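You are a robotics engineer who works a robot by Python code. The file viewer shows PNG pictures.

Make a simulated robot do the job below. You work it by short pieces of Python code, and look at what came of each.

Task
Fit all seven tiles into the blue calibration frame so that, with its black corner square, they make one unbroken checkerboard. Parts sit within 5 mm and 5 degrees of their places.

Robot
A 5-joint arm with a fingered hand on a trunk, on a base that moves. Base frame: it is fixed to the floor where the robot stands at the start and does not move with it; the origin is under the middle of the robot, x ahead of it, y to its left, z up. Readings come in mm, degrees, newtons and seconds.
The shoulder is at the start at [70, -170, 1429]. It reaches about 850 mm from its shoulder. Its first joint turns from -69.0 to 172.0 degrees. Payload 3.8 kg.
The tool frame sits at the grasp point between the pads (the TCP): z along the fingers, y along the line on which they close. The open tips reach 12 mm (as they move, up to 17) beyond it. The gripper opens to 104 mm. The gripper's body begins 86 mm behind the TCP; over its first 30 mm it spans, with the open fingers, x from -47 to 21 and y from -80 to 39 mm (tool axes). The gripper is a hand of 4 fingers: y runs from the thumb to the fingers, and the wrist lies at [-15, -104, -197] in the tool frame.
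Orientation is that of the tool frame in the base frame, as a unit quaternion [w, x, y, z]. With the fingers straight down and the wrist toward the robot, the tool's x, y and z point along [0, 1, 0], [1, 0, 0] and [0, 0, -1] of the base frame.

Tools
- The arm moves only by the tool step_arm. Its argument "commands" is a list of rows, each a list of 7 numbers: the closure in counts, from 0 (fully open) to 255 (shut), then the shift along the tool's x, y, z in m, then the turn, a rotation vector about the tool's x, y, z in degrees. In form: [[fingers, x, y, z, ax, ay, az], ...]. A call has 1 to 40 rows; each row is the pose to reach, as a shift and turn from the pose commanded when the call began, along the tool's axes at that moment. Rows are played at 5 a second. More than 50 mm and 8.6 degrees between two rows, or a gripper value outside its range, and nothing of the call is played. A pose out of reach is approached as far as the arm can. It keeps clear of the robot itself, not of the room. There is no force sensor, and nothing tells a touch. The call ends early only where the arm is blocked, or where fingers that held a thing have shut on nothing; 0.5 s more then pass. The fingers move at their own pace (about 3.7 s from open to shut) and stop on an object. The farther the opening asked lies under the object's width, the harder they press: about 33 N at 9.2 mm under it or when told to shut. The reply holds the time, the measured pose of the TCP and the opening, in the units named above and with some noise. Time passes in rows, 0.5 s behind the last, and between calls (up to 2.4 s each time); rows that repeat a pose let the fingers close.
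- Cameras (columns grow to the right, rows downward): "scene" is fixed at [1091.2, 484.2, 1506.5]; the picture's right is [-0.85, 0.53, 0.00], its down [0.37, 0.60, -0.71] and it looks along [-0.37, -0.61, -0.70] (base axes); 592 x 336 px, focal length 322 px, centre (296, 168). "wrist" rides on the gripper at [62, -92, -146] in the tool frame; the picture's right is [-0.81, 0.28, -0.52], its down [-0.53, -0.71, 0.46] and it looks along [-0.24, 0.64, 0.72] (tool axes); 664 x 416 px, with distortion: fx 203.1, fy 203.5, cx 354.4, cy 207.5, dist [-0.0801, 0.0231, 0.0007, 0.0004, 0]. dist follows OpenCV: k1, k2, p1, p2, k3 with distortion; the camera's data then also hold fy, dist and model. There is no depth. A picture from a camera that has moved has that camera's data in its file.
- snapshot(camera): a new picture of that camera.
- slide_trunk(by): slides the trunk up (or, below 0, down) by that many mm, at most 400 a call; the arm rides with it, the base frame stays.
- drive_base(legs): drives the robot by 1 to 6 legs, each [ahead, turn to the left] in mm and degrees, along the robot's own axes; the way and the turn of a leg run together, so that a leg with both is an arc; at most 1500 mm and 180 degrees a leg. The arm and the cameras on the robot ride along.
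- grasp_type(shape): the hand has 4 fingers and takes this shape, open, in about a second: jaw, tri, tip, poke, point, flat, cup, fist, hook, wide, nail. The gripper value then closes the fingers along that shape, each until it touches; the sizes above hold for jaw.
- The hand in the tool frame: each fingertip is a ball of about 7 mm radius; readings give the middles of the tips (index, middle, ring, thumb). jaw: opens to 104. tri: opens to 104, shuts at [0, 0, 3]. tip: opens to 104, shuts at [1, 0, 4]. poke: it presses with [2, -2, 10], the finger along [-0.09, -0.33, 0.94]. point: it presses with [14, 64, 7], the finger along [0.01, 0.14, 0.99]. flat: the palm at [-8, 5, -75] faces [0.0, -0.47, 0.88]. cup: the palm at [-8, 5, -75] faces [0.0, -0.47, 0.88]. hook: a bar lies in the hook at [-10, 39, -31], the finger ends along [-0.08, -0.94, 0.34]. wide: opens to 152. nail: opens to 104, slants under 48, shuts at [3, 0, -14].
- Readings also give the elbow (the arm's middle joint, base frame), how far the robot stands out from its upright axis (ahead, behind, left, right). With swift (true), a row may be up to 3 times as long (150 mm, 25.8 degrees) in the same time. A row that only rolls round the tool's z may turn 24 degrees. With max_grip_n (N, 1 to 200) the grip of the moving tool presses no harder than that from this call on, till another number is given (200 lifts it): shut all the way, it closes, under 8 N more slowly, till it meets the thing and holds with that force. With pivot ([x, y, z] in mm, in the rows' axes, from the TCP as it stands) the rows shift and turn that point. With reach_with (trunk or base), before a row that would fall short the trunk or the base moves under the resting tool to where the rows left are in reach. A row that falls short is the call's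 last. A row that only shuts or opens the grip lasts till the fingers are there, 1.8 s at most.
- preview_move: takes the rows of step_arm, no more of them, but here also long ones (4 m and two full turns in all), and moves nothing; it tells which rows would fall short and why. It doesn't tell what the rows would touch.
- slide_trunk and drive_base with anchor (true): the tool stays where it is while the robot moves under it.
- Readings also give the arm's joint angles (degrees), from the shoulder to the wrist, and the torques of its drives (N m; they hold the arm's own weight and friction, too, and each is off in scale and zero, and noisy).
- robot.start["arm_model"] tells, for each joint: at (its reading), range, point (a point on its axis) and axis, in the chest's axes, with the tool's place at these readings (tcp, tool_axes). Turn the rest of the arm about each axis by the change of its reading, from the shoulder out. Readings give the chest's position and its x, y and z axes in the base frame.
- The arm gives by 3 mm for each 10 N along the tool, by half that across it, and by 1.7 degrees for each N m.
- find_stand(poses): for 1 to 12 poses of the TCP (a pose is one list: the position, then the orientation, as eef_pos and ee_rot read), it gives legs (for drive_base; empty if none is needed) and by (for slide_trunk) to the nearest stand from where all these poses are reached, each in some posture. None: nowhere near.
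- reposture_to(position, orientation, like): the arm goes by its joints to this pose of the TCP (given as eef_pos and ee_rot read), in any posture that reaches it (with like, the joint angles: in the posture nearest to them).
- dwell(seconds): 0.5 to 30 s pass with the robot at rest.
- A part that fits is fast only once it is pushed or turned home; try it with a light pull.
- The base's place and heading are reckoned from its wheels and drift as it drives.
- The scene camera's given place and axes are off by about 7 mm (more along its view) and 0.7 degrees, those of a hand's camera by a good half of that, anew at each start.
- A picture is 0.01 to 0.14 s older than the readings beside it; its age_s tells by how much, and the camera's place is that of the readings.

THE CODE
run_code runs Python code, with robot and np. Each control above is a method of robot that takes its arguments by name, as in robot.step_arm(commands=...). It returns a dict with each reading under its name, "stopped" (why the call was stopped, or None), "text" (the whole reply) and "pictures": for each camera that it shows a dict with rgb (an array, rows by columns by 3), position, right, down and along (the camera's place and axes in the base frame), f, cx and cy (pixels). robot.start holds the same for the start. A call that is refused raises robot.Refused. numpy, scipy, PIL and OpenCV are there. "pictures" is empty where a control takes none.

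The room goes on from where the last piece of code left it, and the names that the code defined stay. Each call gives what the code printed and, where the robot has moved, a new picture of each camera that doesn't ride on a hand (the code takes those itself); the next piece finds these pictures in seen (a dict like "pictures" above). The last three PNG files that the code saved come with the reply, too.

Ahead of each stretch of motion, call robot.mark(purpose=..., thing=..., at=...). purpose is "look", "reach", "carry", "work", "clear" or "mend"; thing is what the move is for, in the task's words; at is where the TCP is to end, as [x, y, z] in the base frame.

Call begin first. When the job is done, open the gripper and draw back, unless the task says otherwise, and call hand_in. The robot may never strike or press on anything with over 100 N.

Request:
begin()

```text
The code runs in /workdir/runs/start0.
clock: 0.0
eef_pos: [423.7, -457.9, 1026.6]
ee_rot: [-0.001, 0.707, 0.707, 0.001]
grip_width: 103.8
shape: jaw
fingertips: [[7.0, 58.0, 3.0], [-10.9, 59.6, 4.4], [-28.6, 58.9, 0.3], [-1.2, -59.0, 2.2]]
joint angles: [-53.0, 104.4, 0.0, 101.4, 0.0, -11.4, 104.3]
joint torques: [7.84, 8.31, 0.23, 0.21, -0.14, -0.35, 0.05]
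elbow: [155.0, -498.5, 1455.3]
trunk travel left (down, up): [-882.0, 58.0]
robot x, y, heading: [-0.7, 2.0, 0.2]
stands out: [501.0, 272.0, 309.0, 564.0]
chest position: [-0.1, -0.1, 1429.5]
chest axes: [[1.0, 0.0, 0.0], [0.0, 1.0, 0.0003], [0.0, -0.0003, 1.0]]
at 0 s; pictures: scene
```

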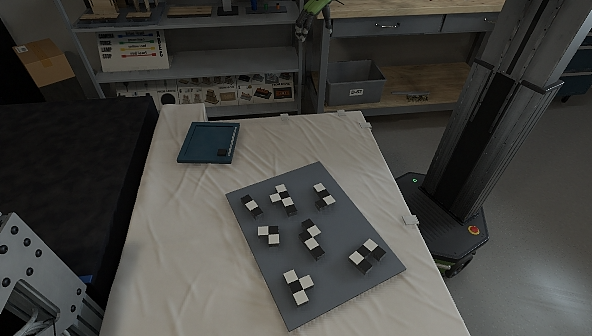

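```python
import json
from PIL import Image
print({k:(v if k!='pictures' else None) for k,v in robot.start.items()})
s=robot.snapshot(camera='scene'); p=s['pictures']['scene']
print({k:v for k,v in p.items() if k!='rgb'})
Image.fromarray(p['rgb']).crop((160,100,440,336)).resize((1400,1180),Image.LANCZOS).save('a.png')
w=robot.snapshot(camera='wrist'); q=w['pictures']['wrist']
print({k:v for k,v in q.items() if k!='rgb'})
Image.fromarray(q['rgb']).resize((1328,832),Image.LANCZOS).save('b.png')
```

```text
{'stopped': None, 'text': 'clock: 0.0\neef_pos: [423.7, -457.9, 1026.6]\nee_rot: [-0.001, 0.707, 0.707, 0.001]\ngrip_width: 103.8\nshape: jaw\nfingertips: [[7.0, 58.0, 3.0], [-10.9, 59.6, 4.4], [-28.6, 58.9, 0.3], [-1.2, -59.0, 2.2]]\njoint angles: [-53.0, 104.4, 0.0, 101.4, 0.0, -11.4, 104.3]\njoint torques: [7.84, 8.31, 0.23, 0.21, -0.14, -0.35, 0.05]\nelbow: [155.0, -498.5, 1455.3]\ntrunk travel left (down, up): [-882.0, 58.0]\nrobot x, y, heading: [-0.7, 2.0, 0.2]\nstands out: [501.0, 272.0, 309.0, 564.0]\nchest position: [-0.1, -0.1, 1429.5]\nchest axes: [[1.0, 0.0, 0.0], [0.0, 1.0, 0.0003], [0.0, -0.0003, 1.0]]', 'clock': 0.0, 'eef_pos': [423.7, -457.9, 1026.6], 'ee_rot': [-0.001, 0.707, 0.707, 0.001], 'grip_width': 103.8, 'shape': 'jaw', 'fingertips': [[7.0, 58.0, 3.0], [-10.9, 59.6, 4.4], [-28.6, 58.9, 0.3], [-1.2, -59.0, 2.2]], 'joint angles': [-53.0, 104.4, 0.0, 101.4, 0.0, -11.4, 104.3], 'joint torques': [7.84, 8.31, 0.23, 0.21, -0.14, -0.35, 0.05], 'elbow': [155.0, -498.5, 1455.3], 'trunk travel left (down, up)': [-882.0, 58.0], 'robot x, y, heading': [-0.7, 2.0, 0.2], 'stands out': [501.0, 272.0, 309.0, 564.0], 'chest position': [-0.1, -0.1, 1429.5], 'chest axes': [[1.0, 0.0, 0.0], [0.0, 1.0, 0.0003], [0.0, -0.0003, 1.0]], 'pictures': None, 'arm_model': {'at':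 [-53.0, 104.35, 0.0, 101.43, 0.0, -11.43, 104.35], 'range': [[-66.0, 170.0], [-23.0, 147.0], [0.0, 0.0], [2.0, 144.0], [0.0, 0.0], [-115.0, 115.0], [-172.0, 172.0]], 'point': [[69.9, -100.0, 0.1], [69.9, -169.2, 0.1], [90.1, -267.8, 15.3], [155.0, -498.1, 27.2], [214.2, -508.8, -46.8], [320.4, -471.9, -203.4], [353.5, -471.9, -247.4]], 'axis': [[0.0, -1.0, 0.0003], [-0.6019, 0.0002, 0.7986], [0.0, 0.0, 0.0], [0.7737, 0.2481, 0.583], [0.0, 0.0, 0.0], [0.7737, 0.2481, 0.583], [0.6019, -0.0002, -0.7986]], 'slides': [False, False, False, False, False, False, False], 'tcp': [424.9, -456.9, -400.7], 'tool_axes': [[-0.0001, 1.0, -0.0003], [1.0, 0.0001, 0.0001], [0.0001, -0.0003, -1.0]]}}
{'position': array([1091.2,  484.2, 1506.5]), 'right': array([-0.8507,  0.5256,  0.    ]), 'down': array([ 0.3685,  0.5965, -0.713 ]), 'along': array([-0.3747, -0.6066, -0.7012]), 'f': 322.4, 'cx': 296.0, 'cy': 168.0, 'age_s': 0.037}
{'position': array([ 332.1, -394.8, 1175.6]), 'right': array([ 0.2739, -0.8111,  0.5167]), 'down': array([-0.7126, -0.5321, -0.4573]), 'along': array([ 0.6458, -0.243 , -0.7238]), 'f': 203.1, 'cx': 354.4, 'cy': 207.5, 'fy': 203.5, 'dist': array([-0.0801,  0.0231,  0.0007,  0.0004,  0.    ]), 'model': 'radial', 'age_s': 0.041}
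at 0 s; pictures: a.png, b.png
```

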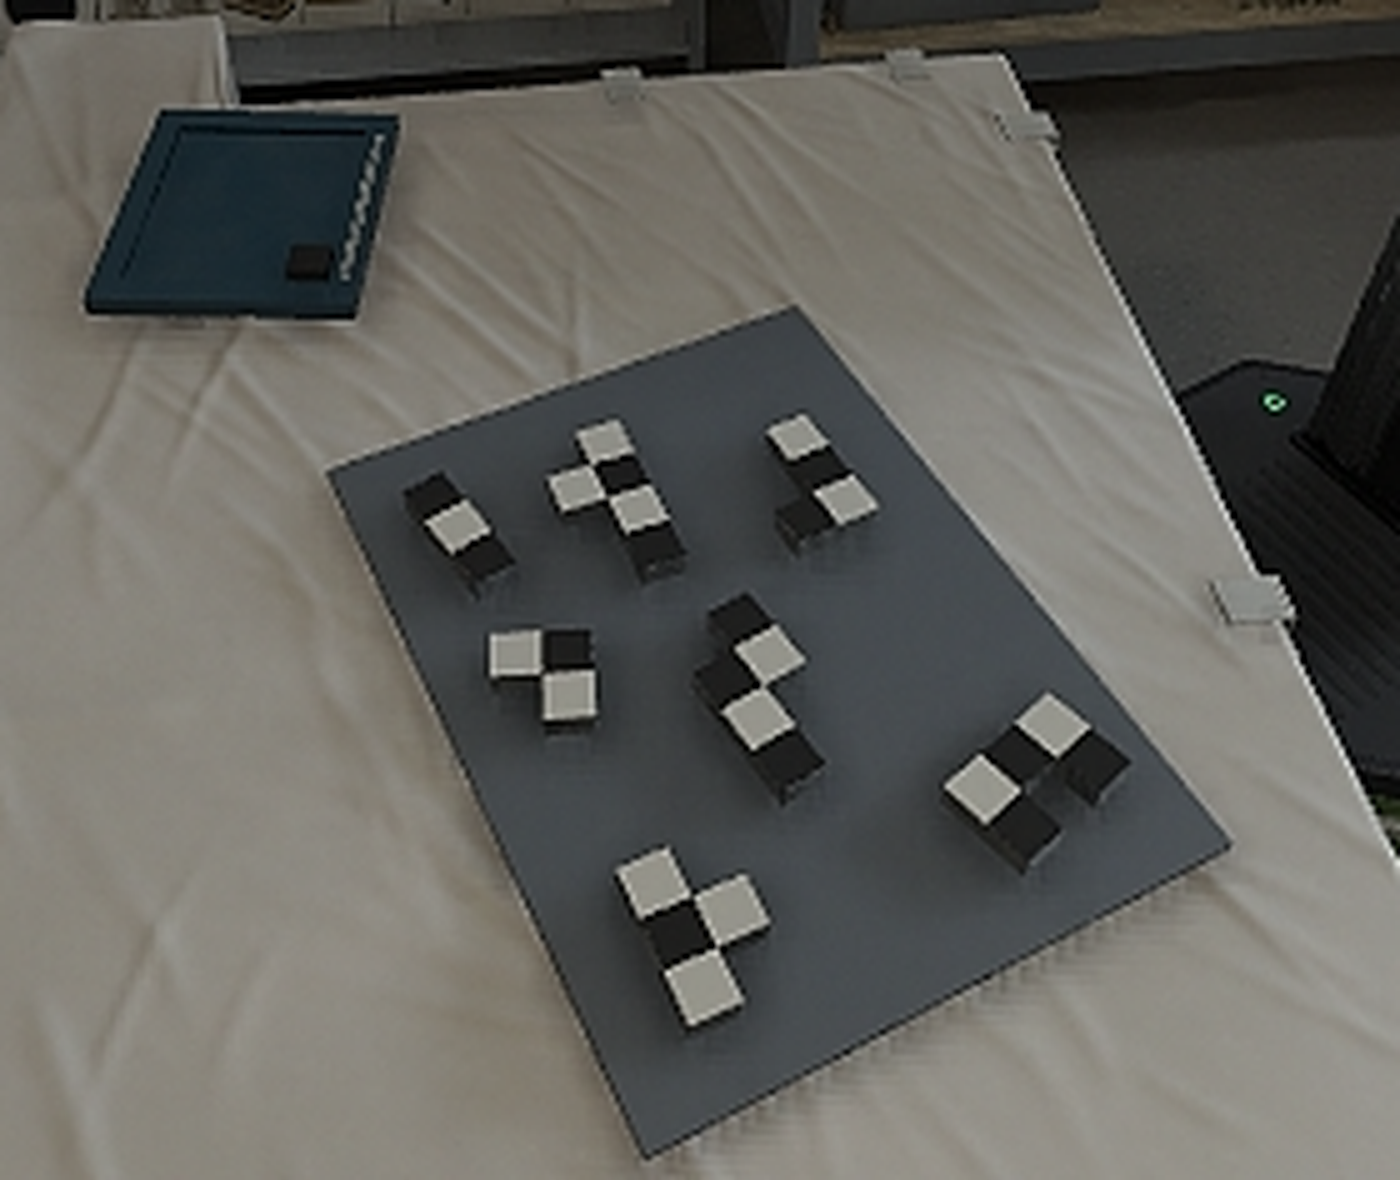

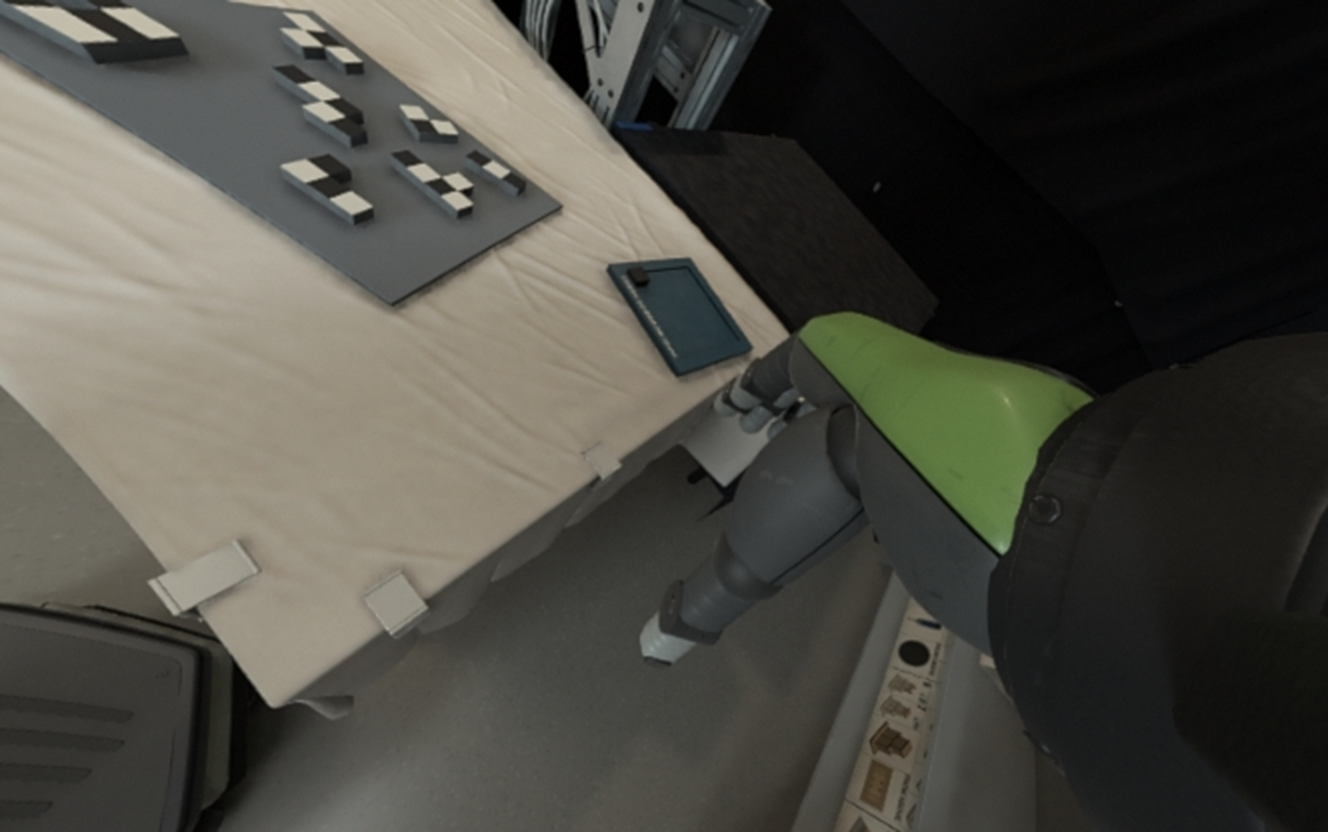

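```python
import cv2
from scipy.spatial.transform import Rotation as Rot
np.set_printoptions(precision=2,suppress=True,linewidth=160)
def snap(cam,n=6):
    ps=[robot.snapshot(camera=cam) for i in range(n)]
    c=dict(ps[-1]['pictures'][cam])
    c['rgb']=np.mean([x['pictures'][cam]['rgb'].astype(float) for x in ps],0)
    for k in ['position','right','down','along']:
        c[k]=np.mean([x['pictures'][cam][k] for x in ps],0)
    c['reads']=[{k:v for k,v in x.items() if k!='pictures'} for x in ps]
    return c
def KK(c): return np.array([[c['f'],0,c['cx']],[0,c.get('fy',c['f']),c['cy']],[0,0,1.]])
def RR(c):
    M=np.array([c['right'],c['down'],c['along']]).T
    u,s,v=np.linalg.svd(M); return u@v
def ray(c,uv):
    uv=np.array(uv,float).reshape(-1,1,2)
    n=cv2.undistortPointsIter(uv,KK(c),np.array(c.get('dist',np.zeros(5)),float),None,None,(3,100,1e-9)).reshape(-1,2)
    d=np.c_[n,np.ones(len(n))]@RR(c).T
    return d/np.linalg.norm(d,axis=1)[:,None]
def proj(c,P):
    P=(np.array(P,float).reshape(-1,3)-c['position'])@RR(c)
    x=P[:,0]/P[:,2];y=P[:,1]/P[:,2]
    k1,k2,p1,p2,k3=c.get('dist',np.zeros(5))
    r=x*x+y*y;g=1+k1*r+k2*r*r+k3*r**3
    xd=x*g+2*p1*x*y+p2*(r+2*x*x); yd=y*g+p1*(r+2*y*y)+2*p2*x*y
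    return np.c_[xd*c['f']+c['cx'],yd*c.get('fy',c['f'])+c['cy']]
def onz(c,uv,z):
    d=ray(c,uv); return c['position']+d*((z-c['position'][2])/d[:,2])[:,None]
def tri(obs):
    A=np.zeros((3,3));b=np.zeros(3)
    for c,uv in obs:
        d=ray(c,uv)[0];M=np.eye(3)-np.outer(d,d);A+=M;b+=M@c['position']
    P=np.linalg.solve(A,b)
    return P,[ (proj(c,P)[0]-uv) for c,uv in obs]
def crop(c,box,s,name,gam=0.7):
    im=(255*(np.clip(c['rgb'],0,255)/255)**gam).astype(np.uint8)
    Image.fromarray(im).crop(box).resize(((box[2]-box[0])*s,(box[3]-box[1])*s),Image.BICUBIC).save(name)
def ortho(c,x0,x1,y0,y1,z,s,name=None,gam=0.7):
    # picture: up=+x, left=+y
    xs=x1-(np.arange(int((x1-x0)*s))+.5)/s; ys=y1-(np.arange(int((y1-y0)*s))+.5)/s
    X,Y=np.meshgrid(xs,ys,indexing='ij')
    uv=proj(c,np.c_[X.ravel(),Y.ravel(),np.full(X.size,z)]).reshape(X.shape+(2,)).astype(np.float32)
    im=cv2.remap(c['rgb'].astype(np.float32),uv[...,0],uv[...,1],cv2.INTER_CUBIC)
    im=(255*(np.clip(im,0,255)/255)**gam).astype(np.uint8)
    if name: Image.fromarray(im).save(name)
    return im
S0=snap('scene',10);W0=snap('wrist',10)
print(S0['reads'][-1])
sc=lambda u,v:(160+u/5-.5,100+v/5-.5)
wc=lambda u,v:(u/2-.5,v/2-.5)
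for a,b in [((796,306),(394,304)),((328,470),(561,207)),((648,1158),(310,11)),((1003,57),(274,706)),((398,117),(679,373)),((162,111),(751,346)),((86,298),(691,259)),((358,302),(608,265)),((798,435),(352,204)),((845,499),(304,172)),((603,441),(458,201)),((457,526),(495,170))]:
    print(tri([(S0,sc(*a)),(W0,wc(*b))]))
crop(S0,(170,115,250,170),16,'a.png',.6); crop(W0,(295,120,385,195),14,'b.png',.6)
```

```text
{'stopped': None, 'text': 'taken', 'taken': ''}
(array([ 599.21, -156.49,  750.16]), [array([1.21, 0.22]), array([ 2.27, -0.15])])
(array([ 927.14, -180.57,  747.51]), [array([3.05, 1.72]), array([ 3.28, -0.63])])
(array([962.9 , 260.75, 739.07]), [array([3.2 , 0.67]), array([3.66, 1.24])])
(array([ 278.82, -322.4 ,  742.46]), [array([ 0.7 , -0.08]), array([ 3.17, -1.61])])
(array([ 747.23, -473.55,  761.43]), [array([1.76, 1.45]), array([ 2.82, -0.84])])
(array([ 899.64, -566.28,  764.58]), [array([2.03, 2.18]), array([ 2.97, -0.98])])
(array([1011.15, -398.16,  760.1 ]), [array([2.12, 1.89]), array([ 2.38, -0.79])])
(array([ 855.67, -299.38,  760.7 ]), [array([2.15, 1.44]), array([ 2.73, -0.68])])
(array([673.41, -46.54, 765.06]), [array([1.6 , 0.26]), array([2.79, 0.19])])
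(array([676.84,   9.52, 762.98]), [array([1.94, 0.21]), array([3.62, 0.52])])
(array([ 778.2 , -102.85,  765.19]), [array([2.18, 0.76]), array([ 2.95, -0.14])])
(array([883.01, -87.64, 764.16]), [array([3.01, 1.31]), array([ 3.4, -0.3])])
at 0 s; pictures: a.png, b.png
```

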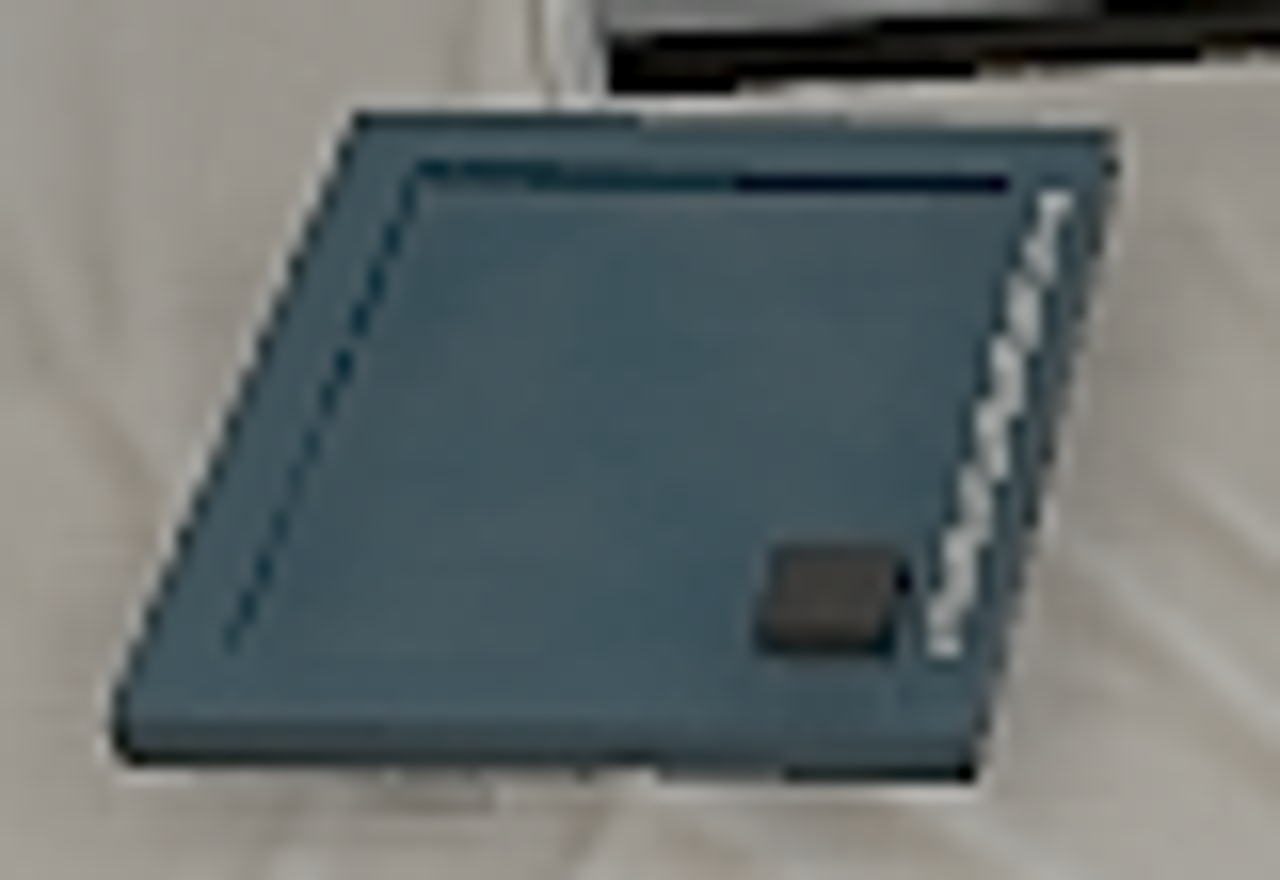

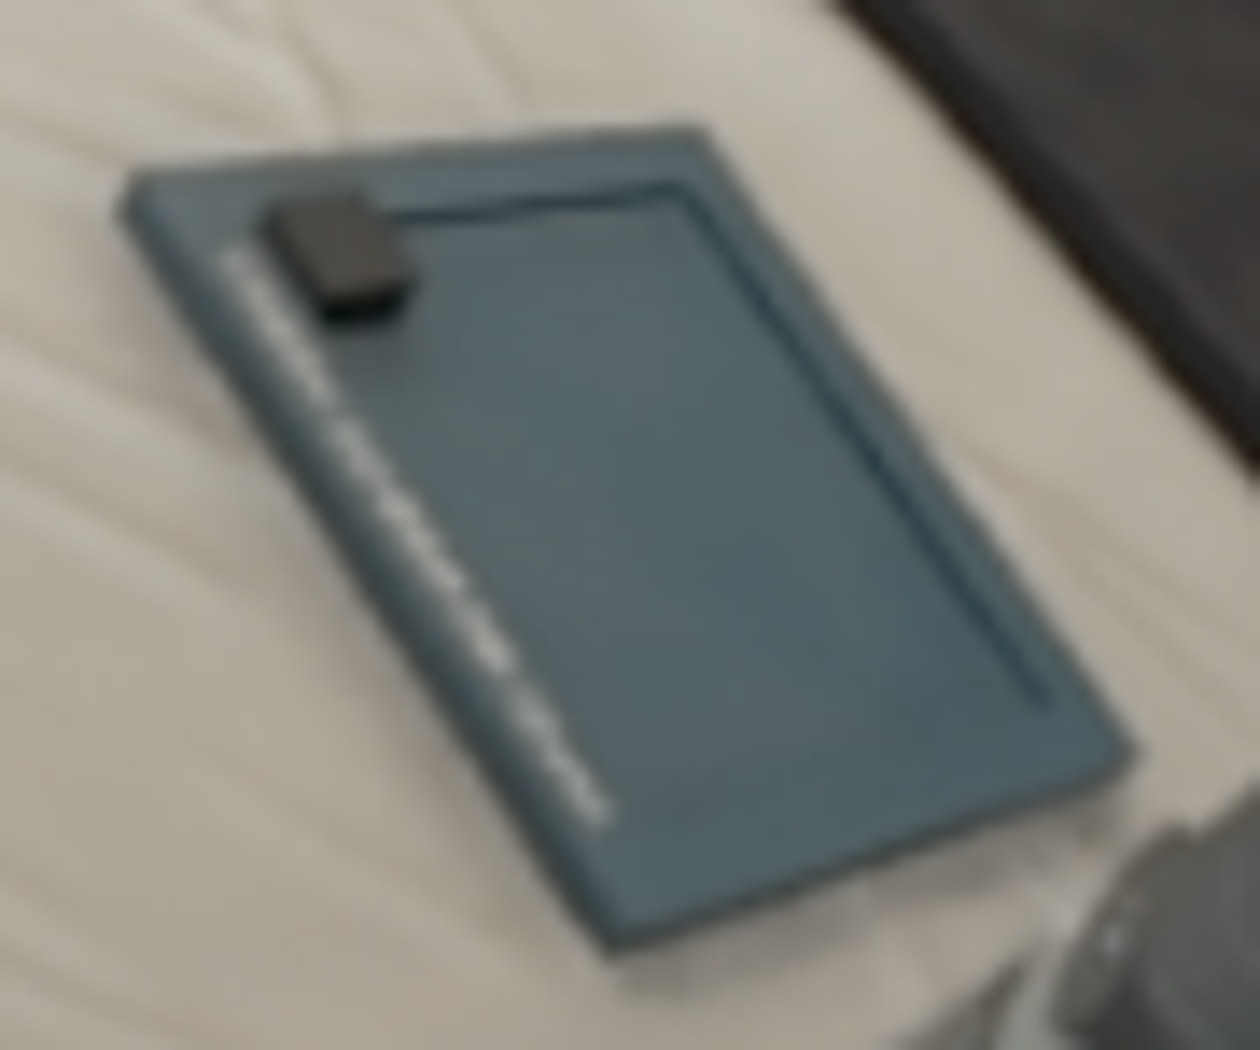

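```python
def grid(im,x0,x1,y0,y1,s,step=100):
    im=im.copy()
    for x in range(int(np.ceil(x0/step))*step,int(x1)+1,step):
        v=int((x1-x)*s); cv2.line(im,(0,v),(im.shape[1],v),(255,0,0),1); cv2.putText(im,str(x),(2,v-2),0,.45,(255,255,0),1)
    for y in range(int(np.ceil(y0/step))*step,int(y1)+1,step):
        u=int((y1-y)*s); cv2.line(im,(u,0),(u,im.shape[0]),(255,0,0),1); cv2.putText(im,str(y),(u+2,12),0,.45,(255,255,0),1)
    return im
Image.fromarray(grid(ortho(S0,100,1300,-800,600,745,1),100,1300,-800,600,1)).save('a.png')
Image.fromarray(grid(ortho(S0,560,1060,-620,320,764,1.7),560,1060,-620,320,1.7)).save('b.png')
Image.fromarray(grid(ortho(W0,560,1060,-620,320,764,1.7),560,1060,-620,320,1.7)).save('c.png')
```

```text
at 0 s; pictures: a.png, b.png, c.png
```

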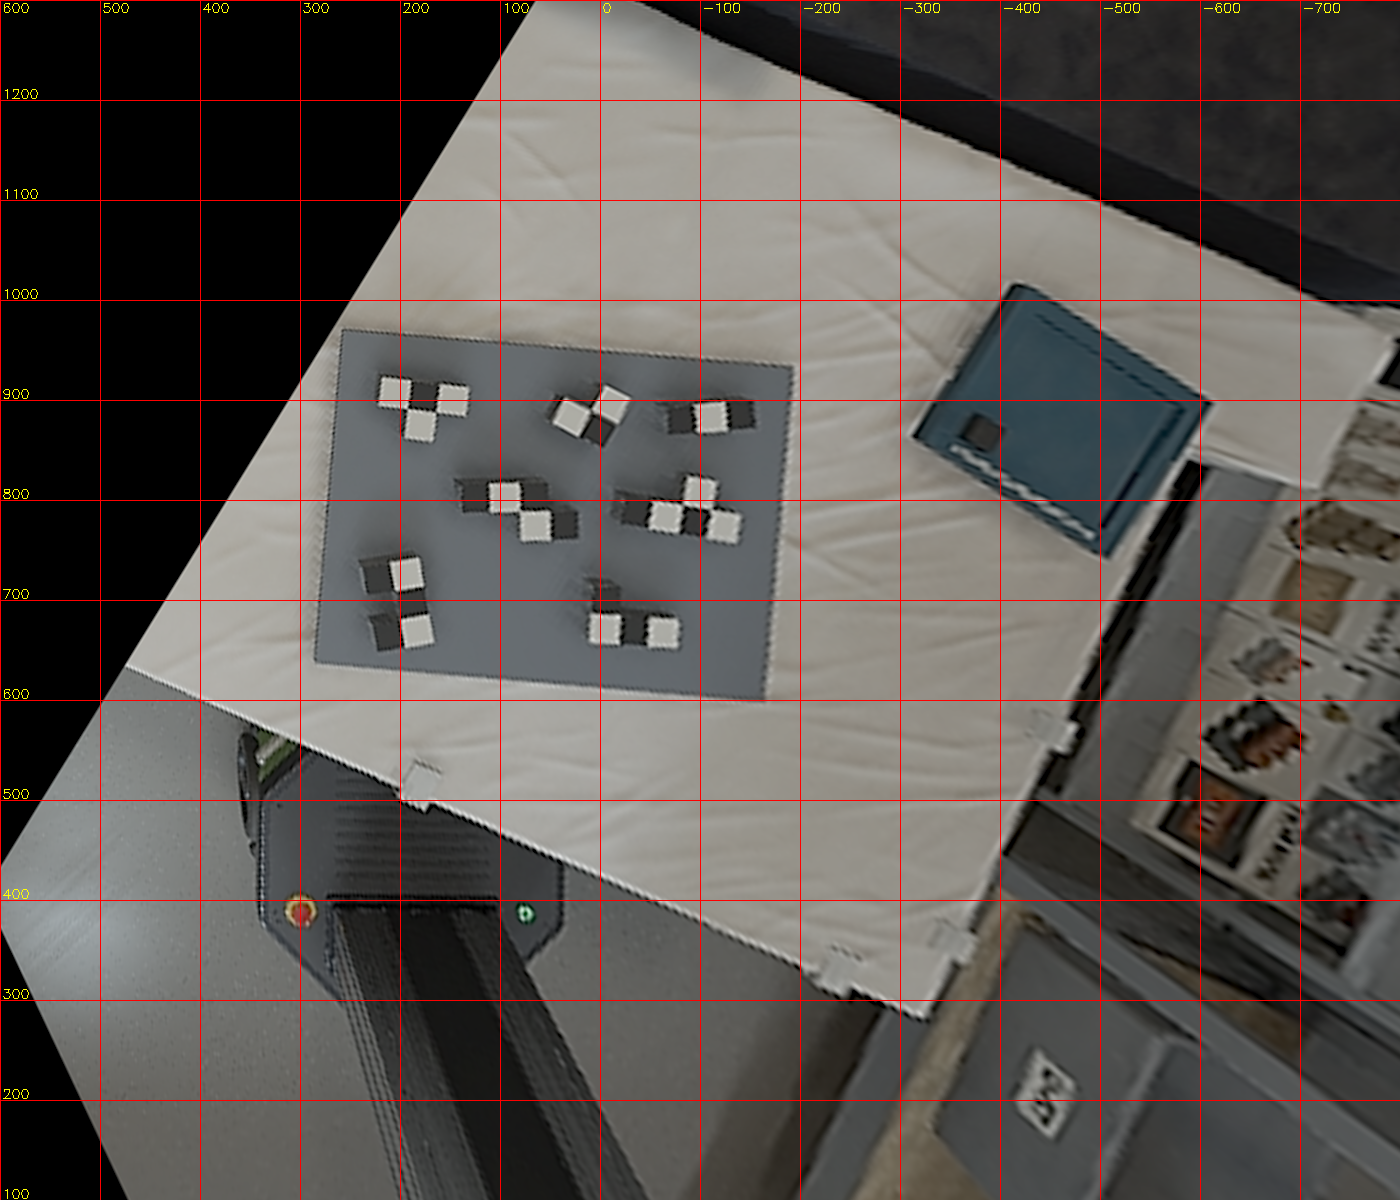

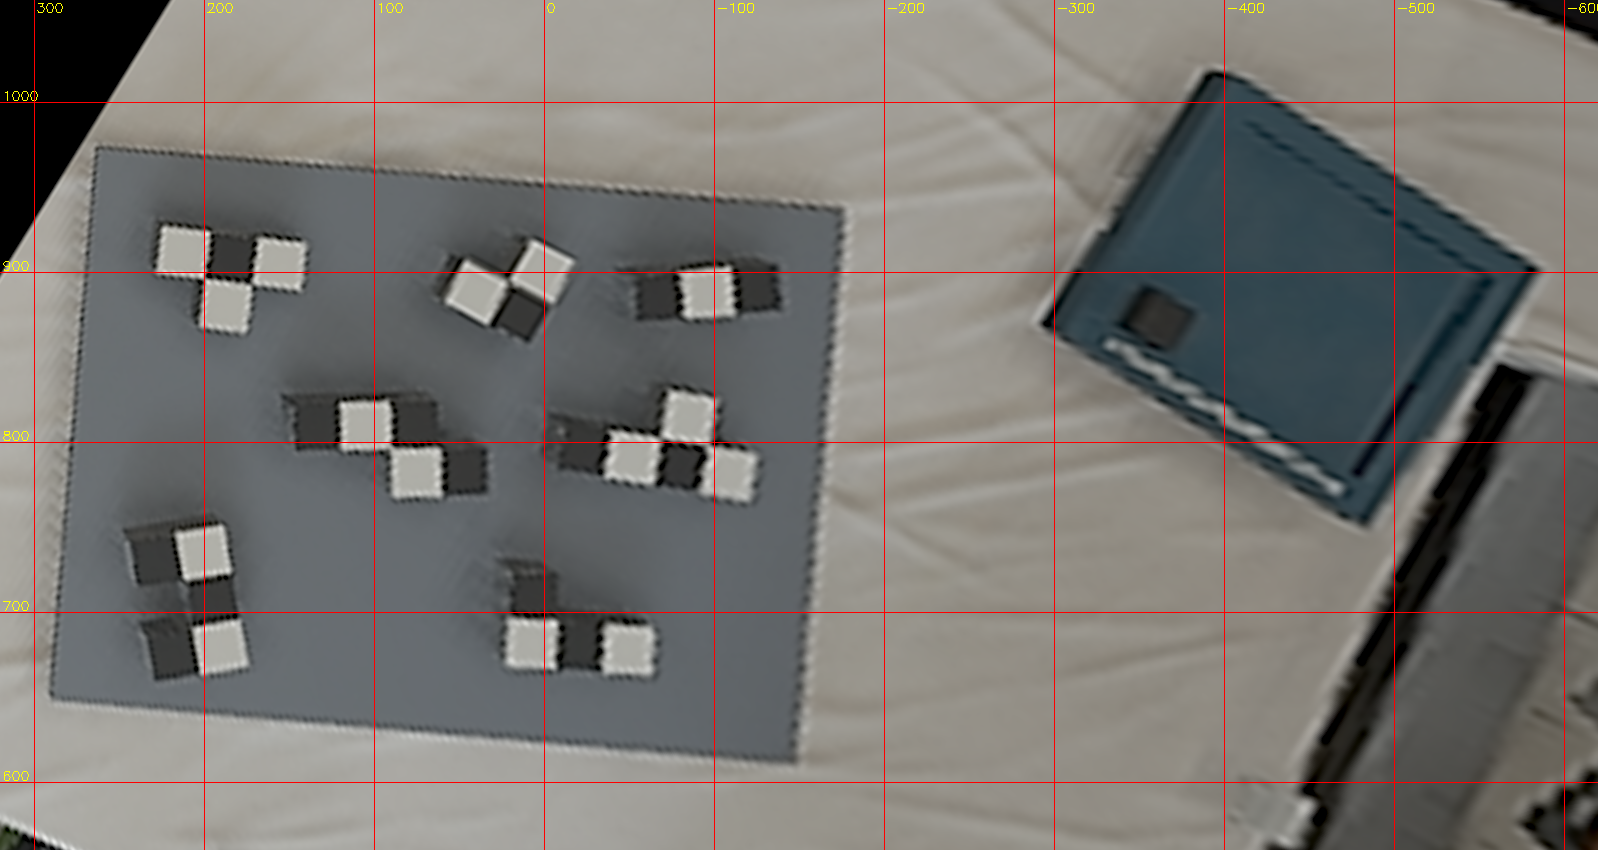

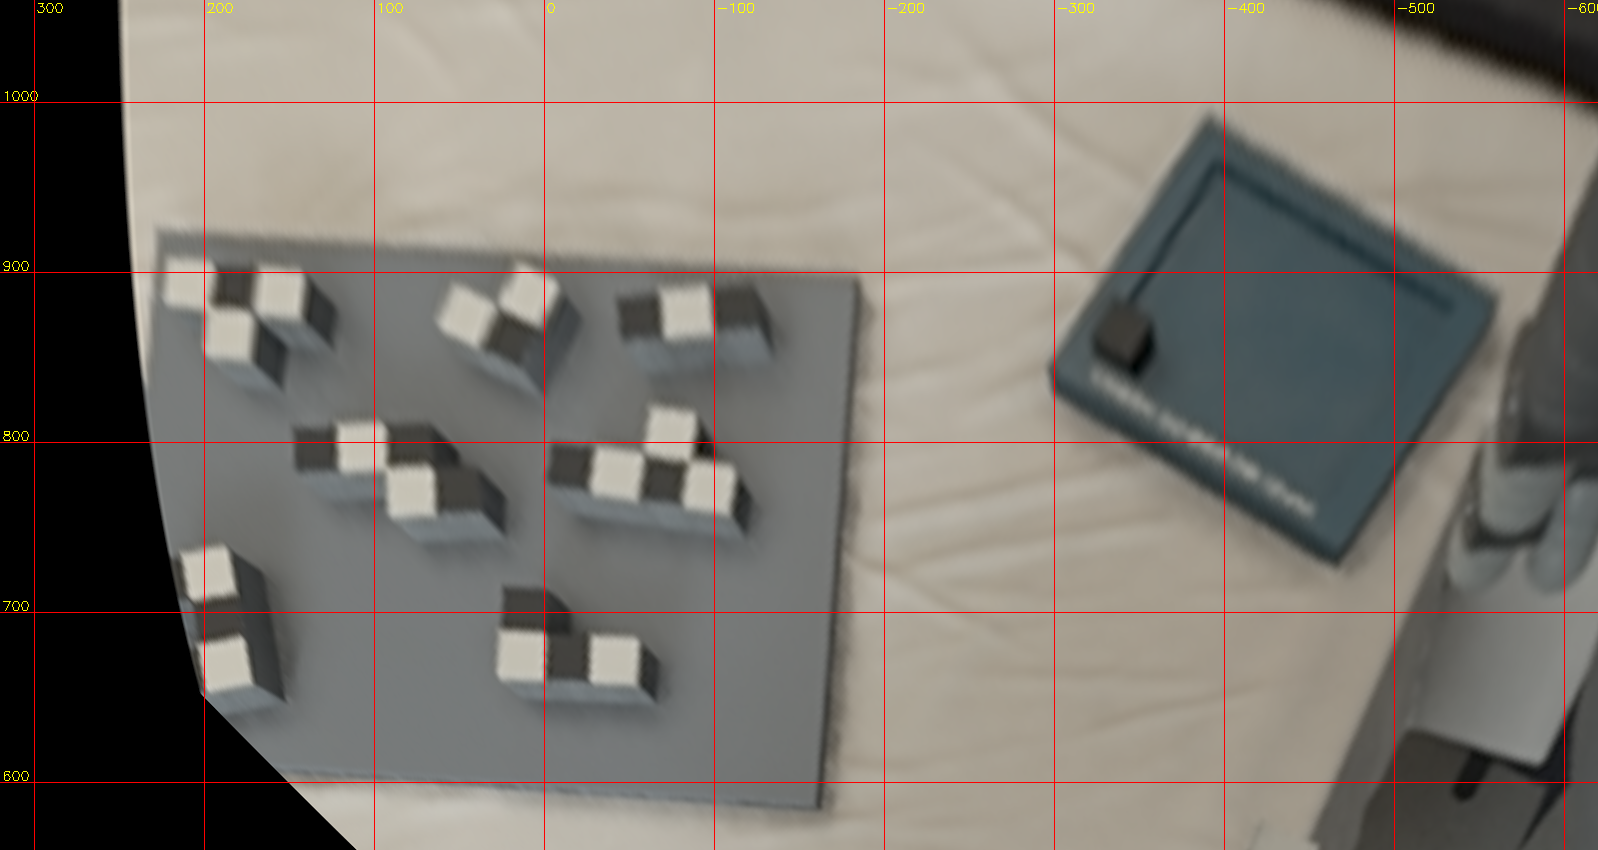

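```python
# (u right=-y, v up=+x), colour 1=white
TL={'T':[(0,0,1),(1,0,0),(2,0,1),(1,-1,1)],
'V':[(0,0,0),(-1,0,1),(0,1,1)],
'I':[(0,0,0),(1,0,1),(2,0,0)],
'N':[(0,0,0),(1,0,1),(2,0,0),(2,-1,1),(3,-1,0)],
'Y':[(0,0,0),(1,0,1),(2,0,0),(3,0,1),(2,1,1)],
'U':[(0,0,0),(1,0,1),(1,1,0),(1,2,1),(0,2,0)],
'L':[(0,1,0),(0,0,1),(1,0,0),(2,0,1)]}
def rk(u,v,k):
    for i in range(k%4): u,v=-v,u
    return u,v
PL={}
for n,cs in TL.items():
    PL[n]=[]
    for k in range(4 if n!='I' else 2):
        for a in range(-3,9):
            for b in range(-3,9):
                cc=[(rk(u,v,k)[0]+a,rk(u,v,k)[1]+b,c) for u,v,c in cs]
                if all(0<=u<6 and 0<=v<5 and (u+v)%2==c and (u,v)!=(0,0) for u,v,c in cc):
                    PL[n].append((k,a,b,frozenset((u,v) for u,v,c in cc)))
sols=[]
def rec(used,left,cur):
    if not left: sols.append(dict(cur));return
    f=min((u,v) for u in range(6) for v in range(5) if (u,v) not in used)
    for n in left:
        for pl in PL[n]:
            if f in pl[3] and not(pl[3]&used):
                rec(used|pl[3],[m for m in left if m!=n],cur+[(n,pl)])
rec(frozenset([(0,0)]),list(TL),[])
for s in sols:
    print({n:s[n][:3] for n in s})
    for v in range(4,-1,-1):
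        print(' '.join(next((n for n in s if (u,v) in s[n][3]),'#') for u in range(6)))
import inspect
print([m for m in dir(robot) if not m.startswith('_')])
```

```text
{'L': (3, 0, 3), 'N': (0, 0, 4), 'U': (3, 1, 1), 'Y': (2, 4, 2), 'T': (0, 3, 4), 'V': (3, 4, 0), 'I': (1, 5, 1)}
N N N T T T
L L N N T I
L Y Y Y Y I
L U Y U V I
# U U U V V
['Refused', 'start']
at 0 s; pictures: none, as the robot has not moved
```

```python
SOL=sols[0]
AM=robot.start['arm_model']
JI=[0,1,3,5,6]
Q0=np.array(AM['at'])[JI]; PT=np.array(AM['point'])[JI]; AX=np.array(AM['axis'])[JI]; AX/=np.linalg.norm(AX,axis=1)[:,None]
RG=np.array(AM['range'])[JI]
T0=np.array(AM['tcp']); R0=np.array(AM['tool_axes']).T
u,s,v=np.linalg.svd(R0);R0=u@v
def rod(a,t):
    K=np.array([[0,-a[2],a[1]],[a[2],0,-a[0]],[-a[1],a[0],0]]);return np.eye(3)+np.sin(t)*K+(1-np.cos(t))*K@K
def Rz(d): return rod([0,0,1],np.radians(d))
def Rx(d): return rod([1,0,0],np.radians(d))
def Ry(d): return rod([0,1,0],np.radians(d))
def fk(q,full=False):
    R=np.eye(3);t=np.zeros(3);pts=[];axs=[]
    for i in range(5):
        pts.append(R@PT[i]+t);axs.append(R@AX[i])
        Ri=rod(AX[i],np.radians(q[i]-Q0[i])); t=t+R@(PT[i]-Ri@PT[i]); R=R@Ri
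    if full: return R@T0+t,R@R0,np.array(pts),np.array(axs)
    return R@T0+t,R@R0
p,R,pts,axs=fk(np.zeros(5),True)
print(p,R,pts,axs,sep='\n')
RD=np.array([[0,1,0],[1,0,0],[0,0,-1.]])
def quat(R):
    x,y,z,w=Rot.from_matrix(R).as_quat();return [w,x,y,z]
def q2R(q): return Rot.from_quat([q[1],q[2],q[3],q[0]]).as_matrix()
print(robot.preview_move(commands=[[0,0.05,0,0,0,0,0]])['text'])
print(robot.preview_move(commands=[[0,0,0,0.05,0,0,0]])['text'])
print(robot.preview_move(commands=[[0,0,0.05,0,0,0,0]])['text'])
print(robot.preview_move(commands=[[0,0,0,0,0,0,20]])['text'])
print(robot.preview_move(commands=[[0,0.45,0.25,0.2,0,0,0]]))
for yaw in [0,90,180,-90]:
    print(yaw,robot.find_stand(poses=[[675,-18,760]+quat(Rz(yaw)@RD)]))
```

```text
[  34.75 -154.52 -843.32]
[[-0.   0.8 -0.6]
 [ 1.  -0.  -0. ]
 [-0.  -0.6 -0.8]]
[[  69.9  -100.      0.1 ]
 [  69.92 -169.2     0.11]
 [  99.59 -169.37 -339.41]
 [  69.96 -169.51 -622.85]
 [  69.99 -169.48 -677.91]]
[[ 0. -1.  0.]
 [-1. -0. -0.]
 [ 0. -1.  0.]
 [ 0. -1.  0.]
 [ 0. -0. -1.]]
would fall short: row 1 (row 1: the arm can't take that pose from this posture; short by 36.0 mm and 0.0 degrees; no clear posture reaches the last pose from here; it does with the tool turned by [11.0, 11.0, 0.0] degrees about the base axes; with reach_with the robot looks for a place from which the rows are in reach)
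fingertips at the last pose, as now bent (base frame): [[483.0, -401.0, 1025.0], [484.0, -418.0, 1024.0], [484.0, -435.0, 1028.0], [366.0, -407.0, 1026.0]]
would fall short: row 1 (row 1: the arm can't take that pose from this posture; short by 49.0 mm and 0.0 degrees; the last pose is in reach with the trunk moved by -50.0 mm; with reach_with the robot looks for a place from which the rows are in reach)
fingertips at the last pose, as now bent (base frame): [[483.0, -451.0, 975.0], [484.0, -468.0, 974.0], [484.0, -485.0, 978.0], [366.0, -457.0, 976.0]]
would fall short: row 1 (row 1: the arm can't take that pose from this posture; short by 48.0 mm and 0.0 degrees; no clear posture reaches the last pose from here; it does with the tool turned by [-21.0, -21.0, 0.0] degrees about the base axes; with reach_with the robot looks for a place from which the rows are in reach)
fingertips at the last pose, as now bent (base frame): [[533.0, -451.0, 1025.0], [534.0, -468.0, 1024.0], [534.0, -485.0, 1028.0], [416.0, -457.0, 1026.0]]
would fall short: row 1 (row 1: the arm can't take that pose from this posture; short by 2.0 mm and 10.0 degrees; no clear posture reaches the last pose from here; it does with the tool turned by [14.0, -5.0, 0.0] degrees about the base axes; with reach_with the robot looks for a place from which the rows are in reach)
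fingertips at the last pose, as now bent (base frame): [[481.0, -471.0, 1025.0], [477.0, -488.0, 1024.0], [471.0, -504.0, 1028.0], [369.0, -437.0, 1026.0]]
{'stopped': None, 'text': "would fall short: row 1 (row 1: the arm can't take that pose from this posture; short by 551.0 mm and 0.0 degrees; no clear posture reaches the last pose from here; with reach_with the robot looks for a place from which the rows are in reach)\nfingertips at the last pose, as now bent (base frame): [[733.0, -1.0, 825.0], [734.0, -18.0, 824.0], [734.0, -35.0, 828.0], [616.0, -7.0, 826.0]]", 'would fall short': "row 1 (row 1: the arm can't take that pose from this posture; short by 551.0 mm and 0.0 degrees; no clear posture reaches the last pose from here; with reach_with the robot looks for a place from which the rows are in reach)", 'fingertips at the last pose, as now bent (base frame)': [[733.0, -1.0, 825.0], [734.0, -18.0, 824.0], [734.0, -35.0, 828.0], [616.0, -7.0, 826.0]], 'pictures': {}}
0 {'stopped': None, 'text': 'legs: [[0.0, 45.0], [106.1, 0.0], [0.0, -30.0]]\nby: -200.0', 'legs': [[0.0, 45.0], [106.1, 0.0], [0.0, -30.0]], 'by': -200.0, 'pictures': {}}
90 {'stopped': None, 'text': 'legs: [[150.0, 0.0], [0.0, 30.0]]\nby: -400.0', 'legs': [[150.0, 0.0], [0.0, 30.0]], 'by': -400.0, 'pictures': {}}
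180 {'stopped': None, 'text': 'legs: None\nby: None', 'legs': None, 'by': None, 'pictures': {}}
-90 {'stopped': None, 'text': 'legs: [[0.0, 68.2], [403.9, 0.0], [0.0, -53.2]]\nby: -200.0', 'legs': [[0.0, 68.2], [403.9, 0.0], [0.0, -53.2]], 'by': -200.0, 'pictures': {}}
at 0 s; pictures: scene
```

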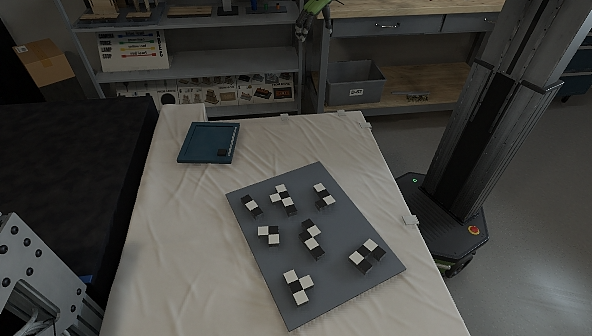

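```python
def legs2pose(legs,b=(0,0,0)):
    x,y,h=b
    for a,t in legs:
        if abs(t)<1e-6: x+=a*np.cos(np.radians(h));y+=a*np.sin(np.radians(h))
        else:
            r=a/np.radians(t); x+=r*(np.sin(np.radians(h+t))-np.sin(np.radians(h))); y-=r*(np.cos(np.radians(h+t))-np.cos(np.radians(h))); h+=t
    return np.array([x,y,h])
nT=np.array([.915,-.404]);mT=np.array([.404,.915])
import time
for P,yaw in [([880,-440,760],-31),([935,-440,760],-31),([880,-440,760],59),([880,-440,760],-121),([880,-440,760],149),([900,185,760],-5),([795,90,760],0),([885,15,760],60),([880,-90,760],95),([880,-90,760],-85),([785,-65,760],171),([700,200,760],100),([1100,-100,760],-24)]:
    t=time.time();r=robot.find_stand(poses=[P+quat(Rz(yaw)@RD)])
    if r['legs'] is None: print(P,yaw,None);continue
    b=legs2pose(r['legs']);print(P,yaw,b,r['by'],'edge dist',round(386-b[:2]@nT),'along',round(b[:2]@mT+181),round(time.time()-t,1))
crop(S0,(340,0,592,336),4,'a.png',.5); crop(W0,(0,180,400,416),4,'b.png',.5)
```

```text
[880, -440, 760] -31 [ 225.46 -599.83   60.  ] -300.0 edge dist -63 along -277 0.9
[935, -440, 760] -31 [ 225.46 -599.83   60.  ] -300.0 edge dist -63 along -277 0.6
[880, -440, 760] 59 [ 525.11 -749.93   60.  ] -100.0 edge dist -397 along -293 1.2
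[880, -440, 760] -121 [449.85 225.27   0.  ] -400.0 edge dist 65 along 569 0.9
[880, -440, 760] 149 None
[900, 185, 760] -5 [300.24 374.76   0.  ] -200.0 edge dist 263 along 645 0.2
[795, 90, 760] 0 [149.98 149.98  15.  ] -400.0 edge dist 309 along 379 0.2
[885, 15, 760] 60 [299.9  150.18  30.  ] -300.0 edge dist 172 along 440 0.7
[880, -90, 760] 95 None
[880, -90, 760] -85 [299.9  150.18  30.  ] -200.0 edge dist 172 along 440 0.3
[785, -65, 760] 171 None
[700, 200, 760] 100 [374.98 450.06   0.  ] -300.0 edge dist 225 along 744 0.4
[1100, -100, 760] -24 [449.85 225.27   0.  ] -200.0 edge dist 65 along 569 0.5
at 0 s; pictures: scene, a.png, b.png
```

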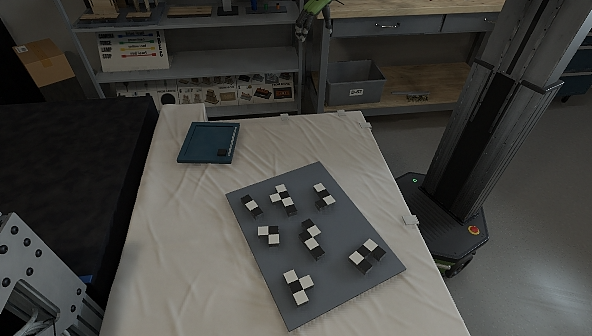

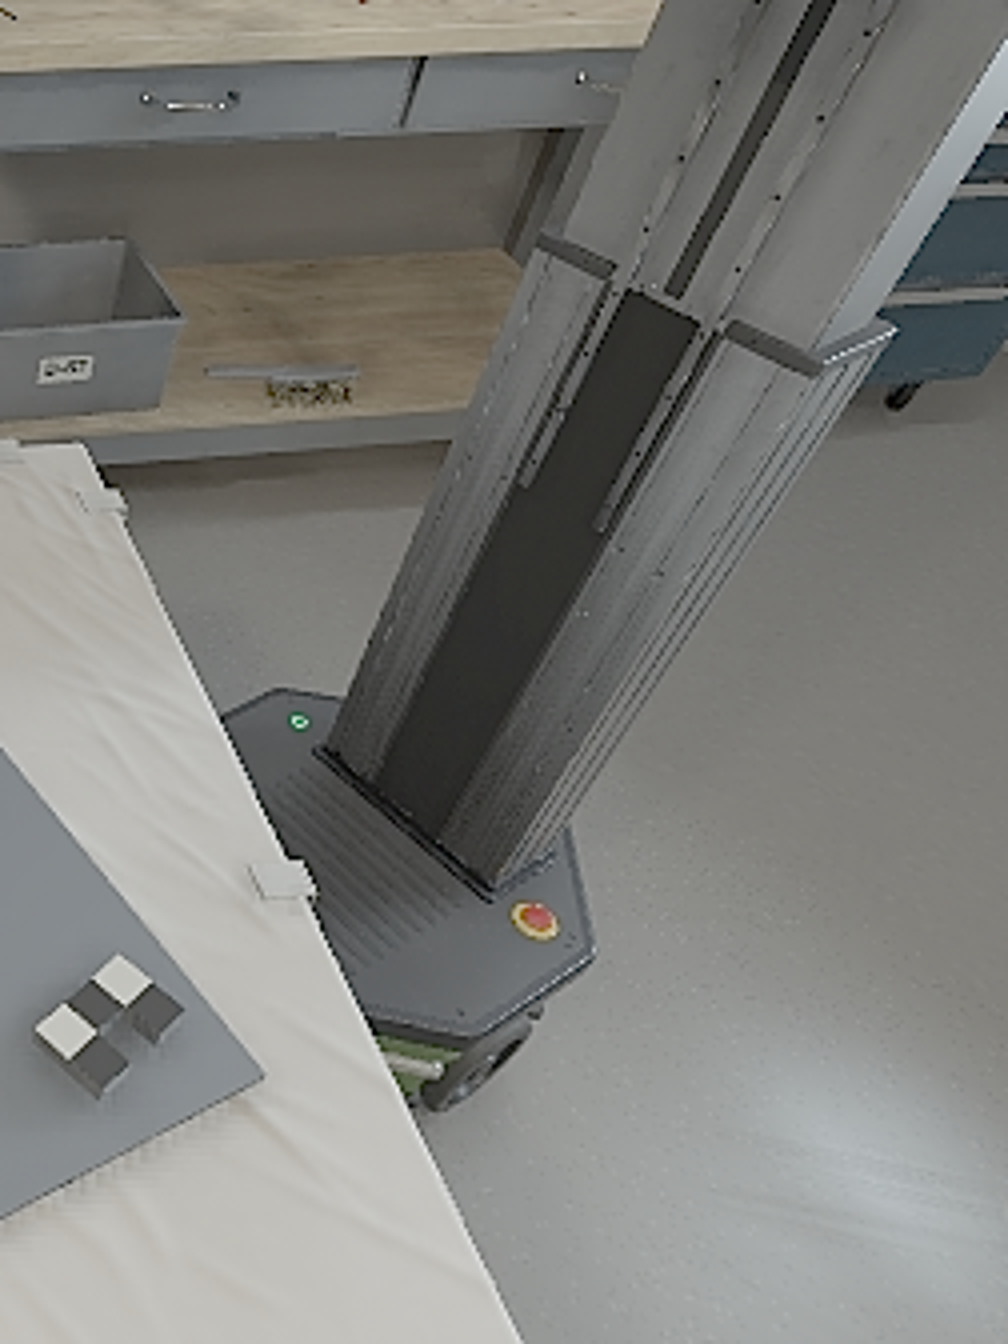

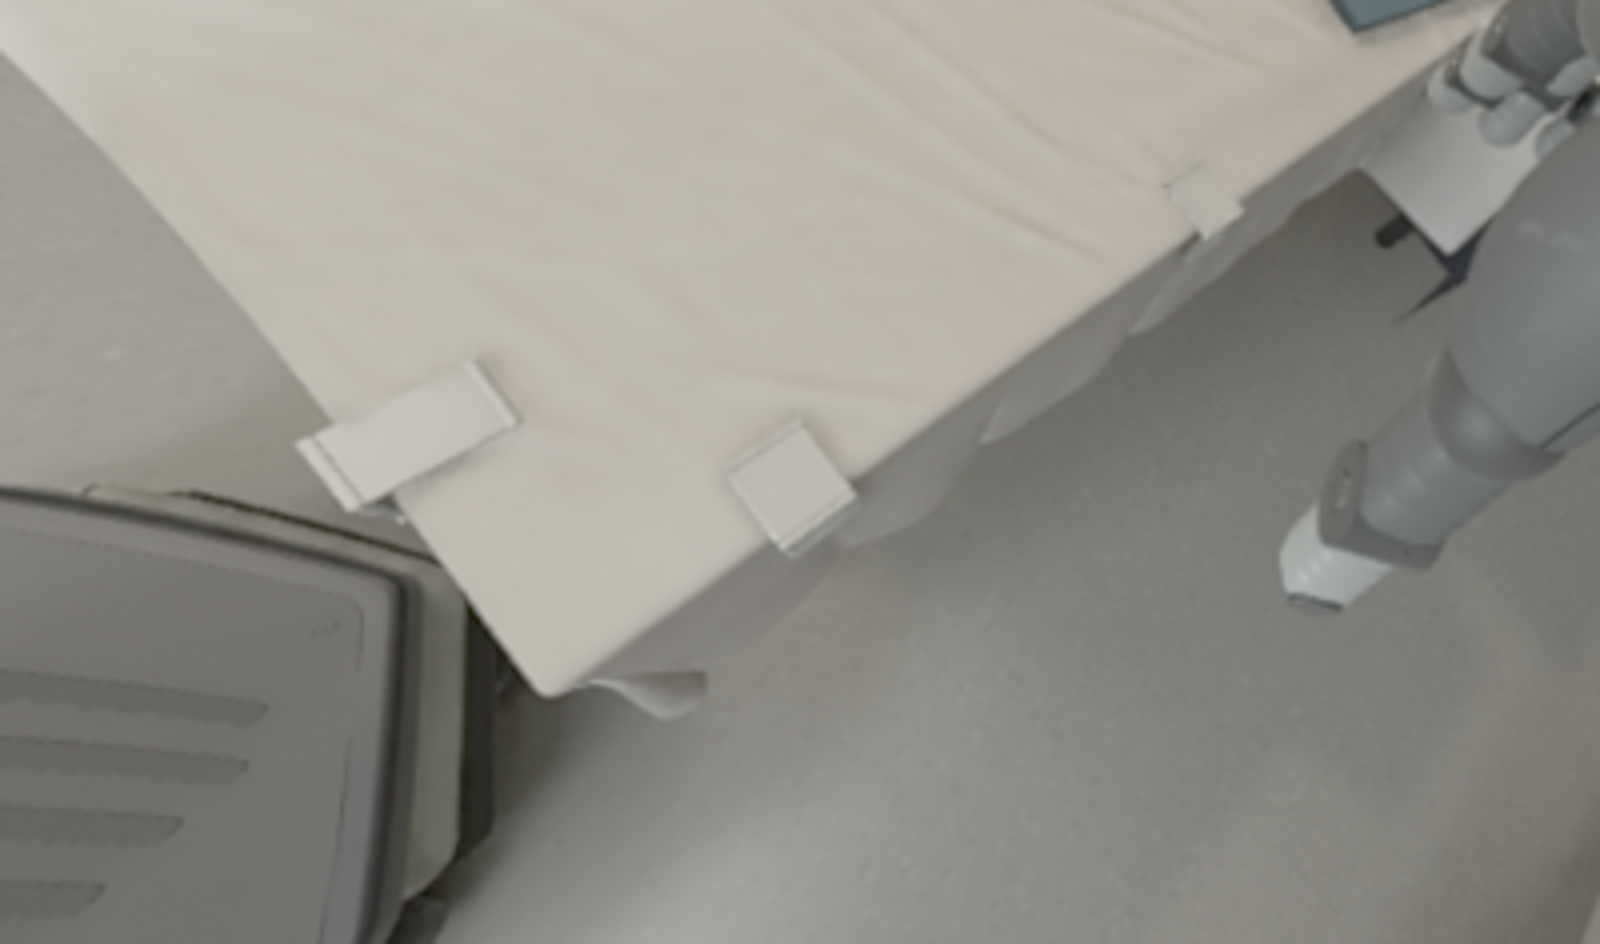

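```python
SH=np.array([69.92,-169.3,0.1]); WT=None
p0,Rz0,pts0,axs0=fk(np.zeros(5),True)
WT=Rz0.T@(pts0[3]-p0); RT=Rz0.T@axs0[4]; print(WT,RT)
E1=np.array([29.65,-339.5]);F1=np.array([-29.63,-283.44])
l1=np.linalg.norm(E1);l2=np.linalg.norm(F1);off=np.arctan2(E1[0],-E1[1])-np.arctan2(F1[0],-F1[1])
def ikv(W,r,xt,br):
    # W wrist rel. shoulder, r roll axis, xt tool x; chest axes; arrays (...,3)
    d2=(W**2).sum(-1); c=(d2-l1*l1-l2*l2)/(2*l1*l2)
    with np.errstate(invalid='ignore'):
        q4=np.arccos(c)+off
        a=E1[0]+F1[0]*np.cos(q4)-F1[1]*np.sin(q4); b=E1[1]+F1[0]*np.sin(q4)+F1[1]*np.cos(q4)
        q2=np.arcsin(W[...,1]/b)
    if br: q2=np.pi-q2
    q1=np.arctan2(W[...,2],W[...,0])-np.arctan2(b*np.cos(q2),a); q1=(q1+np.pi)%(2*np.pi)-np.pi
    def loc(v):
        x,y,z=v[...,0],v[...,1],v[...,2]
        x,z=x*np.cos(q1)+z*np.sin(q1),-x*np.sin(q1)+z*np.cos(q1)
        y,z=y*np.cos(q2)-z*np.sin(q2),y*np.sin(q2)+z*np.cos(q2)
        x,z=x*np.cos(q4)+z*np.sin(q4),-x*np.sin(q4)+z*np.cos(q4)
        return x,y,z
    x,y,z=loc(r); q6=np.arctan2(x,-z); res=np.degrees(np.arcsin(y))
    x,y,z=loc(xt); x=x*np.cos(q6)+z*np.sin(q6); q7=np.arctan2(x,y)
    ez=E1[0]*np.sin(q1)+E1[1]*np.cos(q2)*np.cos(q1)
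    return np.degrees(np.stack([q1,q2,q4,q6,q7],-1)),res,ez
p,R=fk(Q0); print(ikv(p+R@WT-SH,R@RT,R[:,0],1))
def standok(x,y,h,by):
    ps=[]
    for q in [[60,0,40,-40,0],[50,25,60,-50,25],[70,-15,30,-40,-10],[40,60,70,-60,60],[90,45,20,-40,0]]:
        p,R=fk(np.array(q,float)); ps.append(list(Rz(h)@p+[x,y,1429.5+by])+quat(Rz(h)@R))
    r=robot.find_stand(poses=ps)
    return None if r['legs'] is None else (legs2pose(r['legs']).round(),r['by'])
for st in [(450,225,0,-300),(450,75,-30,-300),(375,0,-30,-300),(375,75,-30,-300),(300,0,-30,-300),(300,-75,-30,-300),(600,75,0,-300)]:
    t=time.time();print(st,standok(*st),time.time()-t)
```

```text
[ -15.08 -104.54 -197.26] [-0.   0.6  0.8]
(array([-52.95, 104.31, 101.44, -11.44, 104.3 ]), np.float64(0.049057544483374245), np.float64(26.90786554418093))
(450, 225, 0, -300) None 0.4144554138183594
(450, 75, -30, -300) None 0.5247495174407959
(375, 0, -30, -300) None 0.8089137077331543
(375, 75, -30, -300) None 0.5746896266937256
(300, 0, -30, -300) None 0.7720615863800049
(300, -75, -30, -300) None 1.0037286281585693
(600, 75, 0, -300) None 0.30026984214782715
at 0 s; pictures: scene
```

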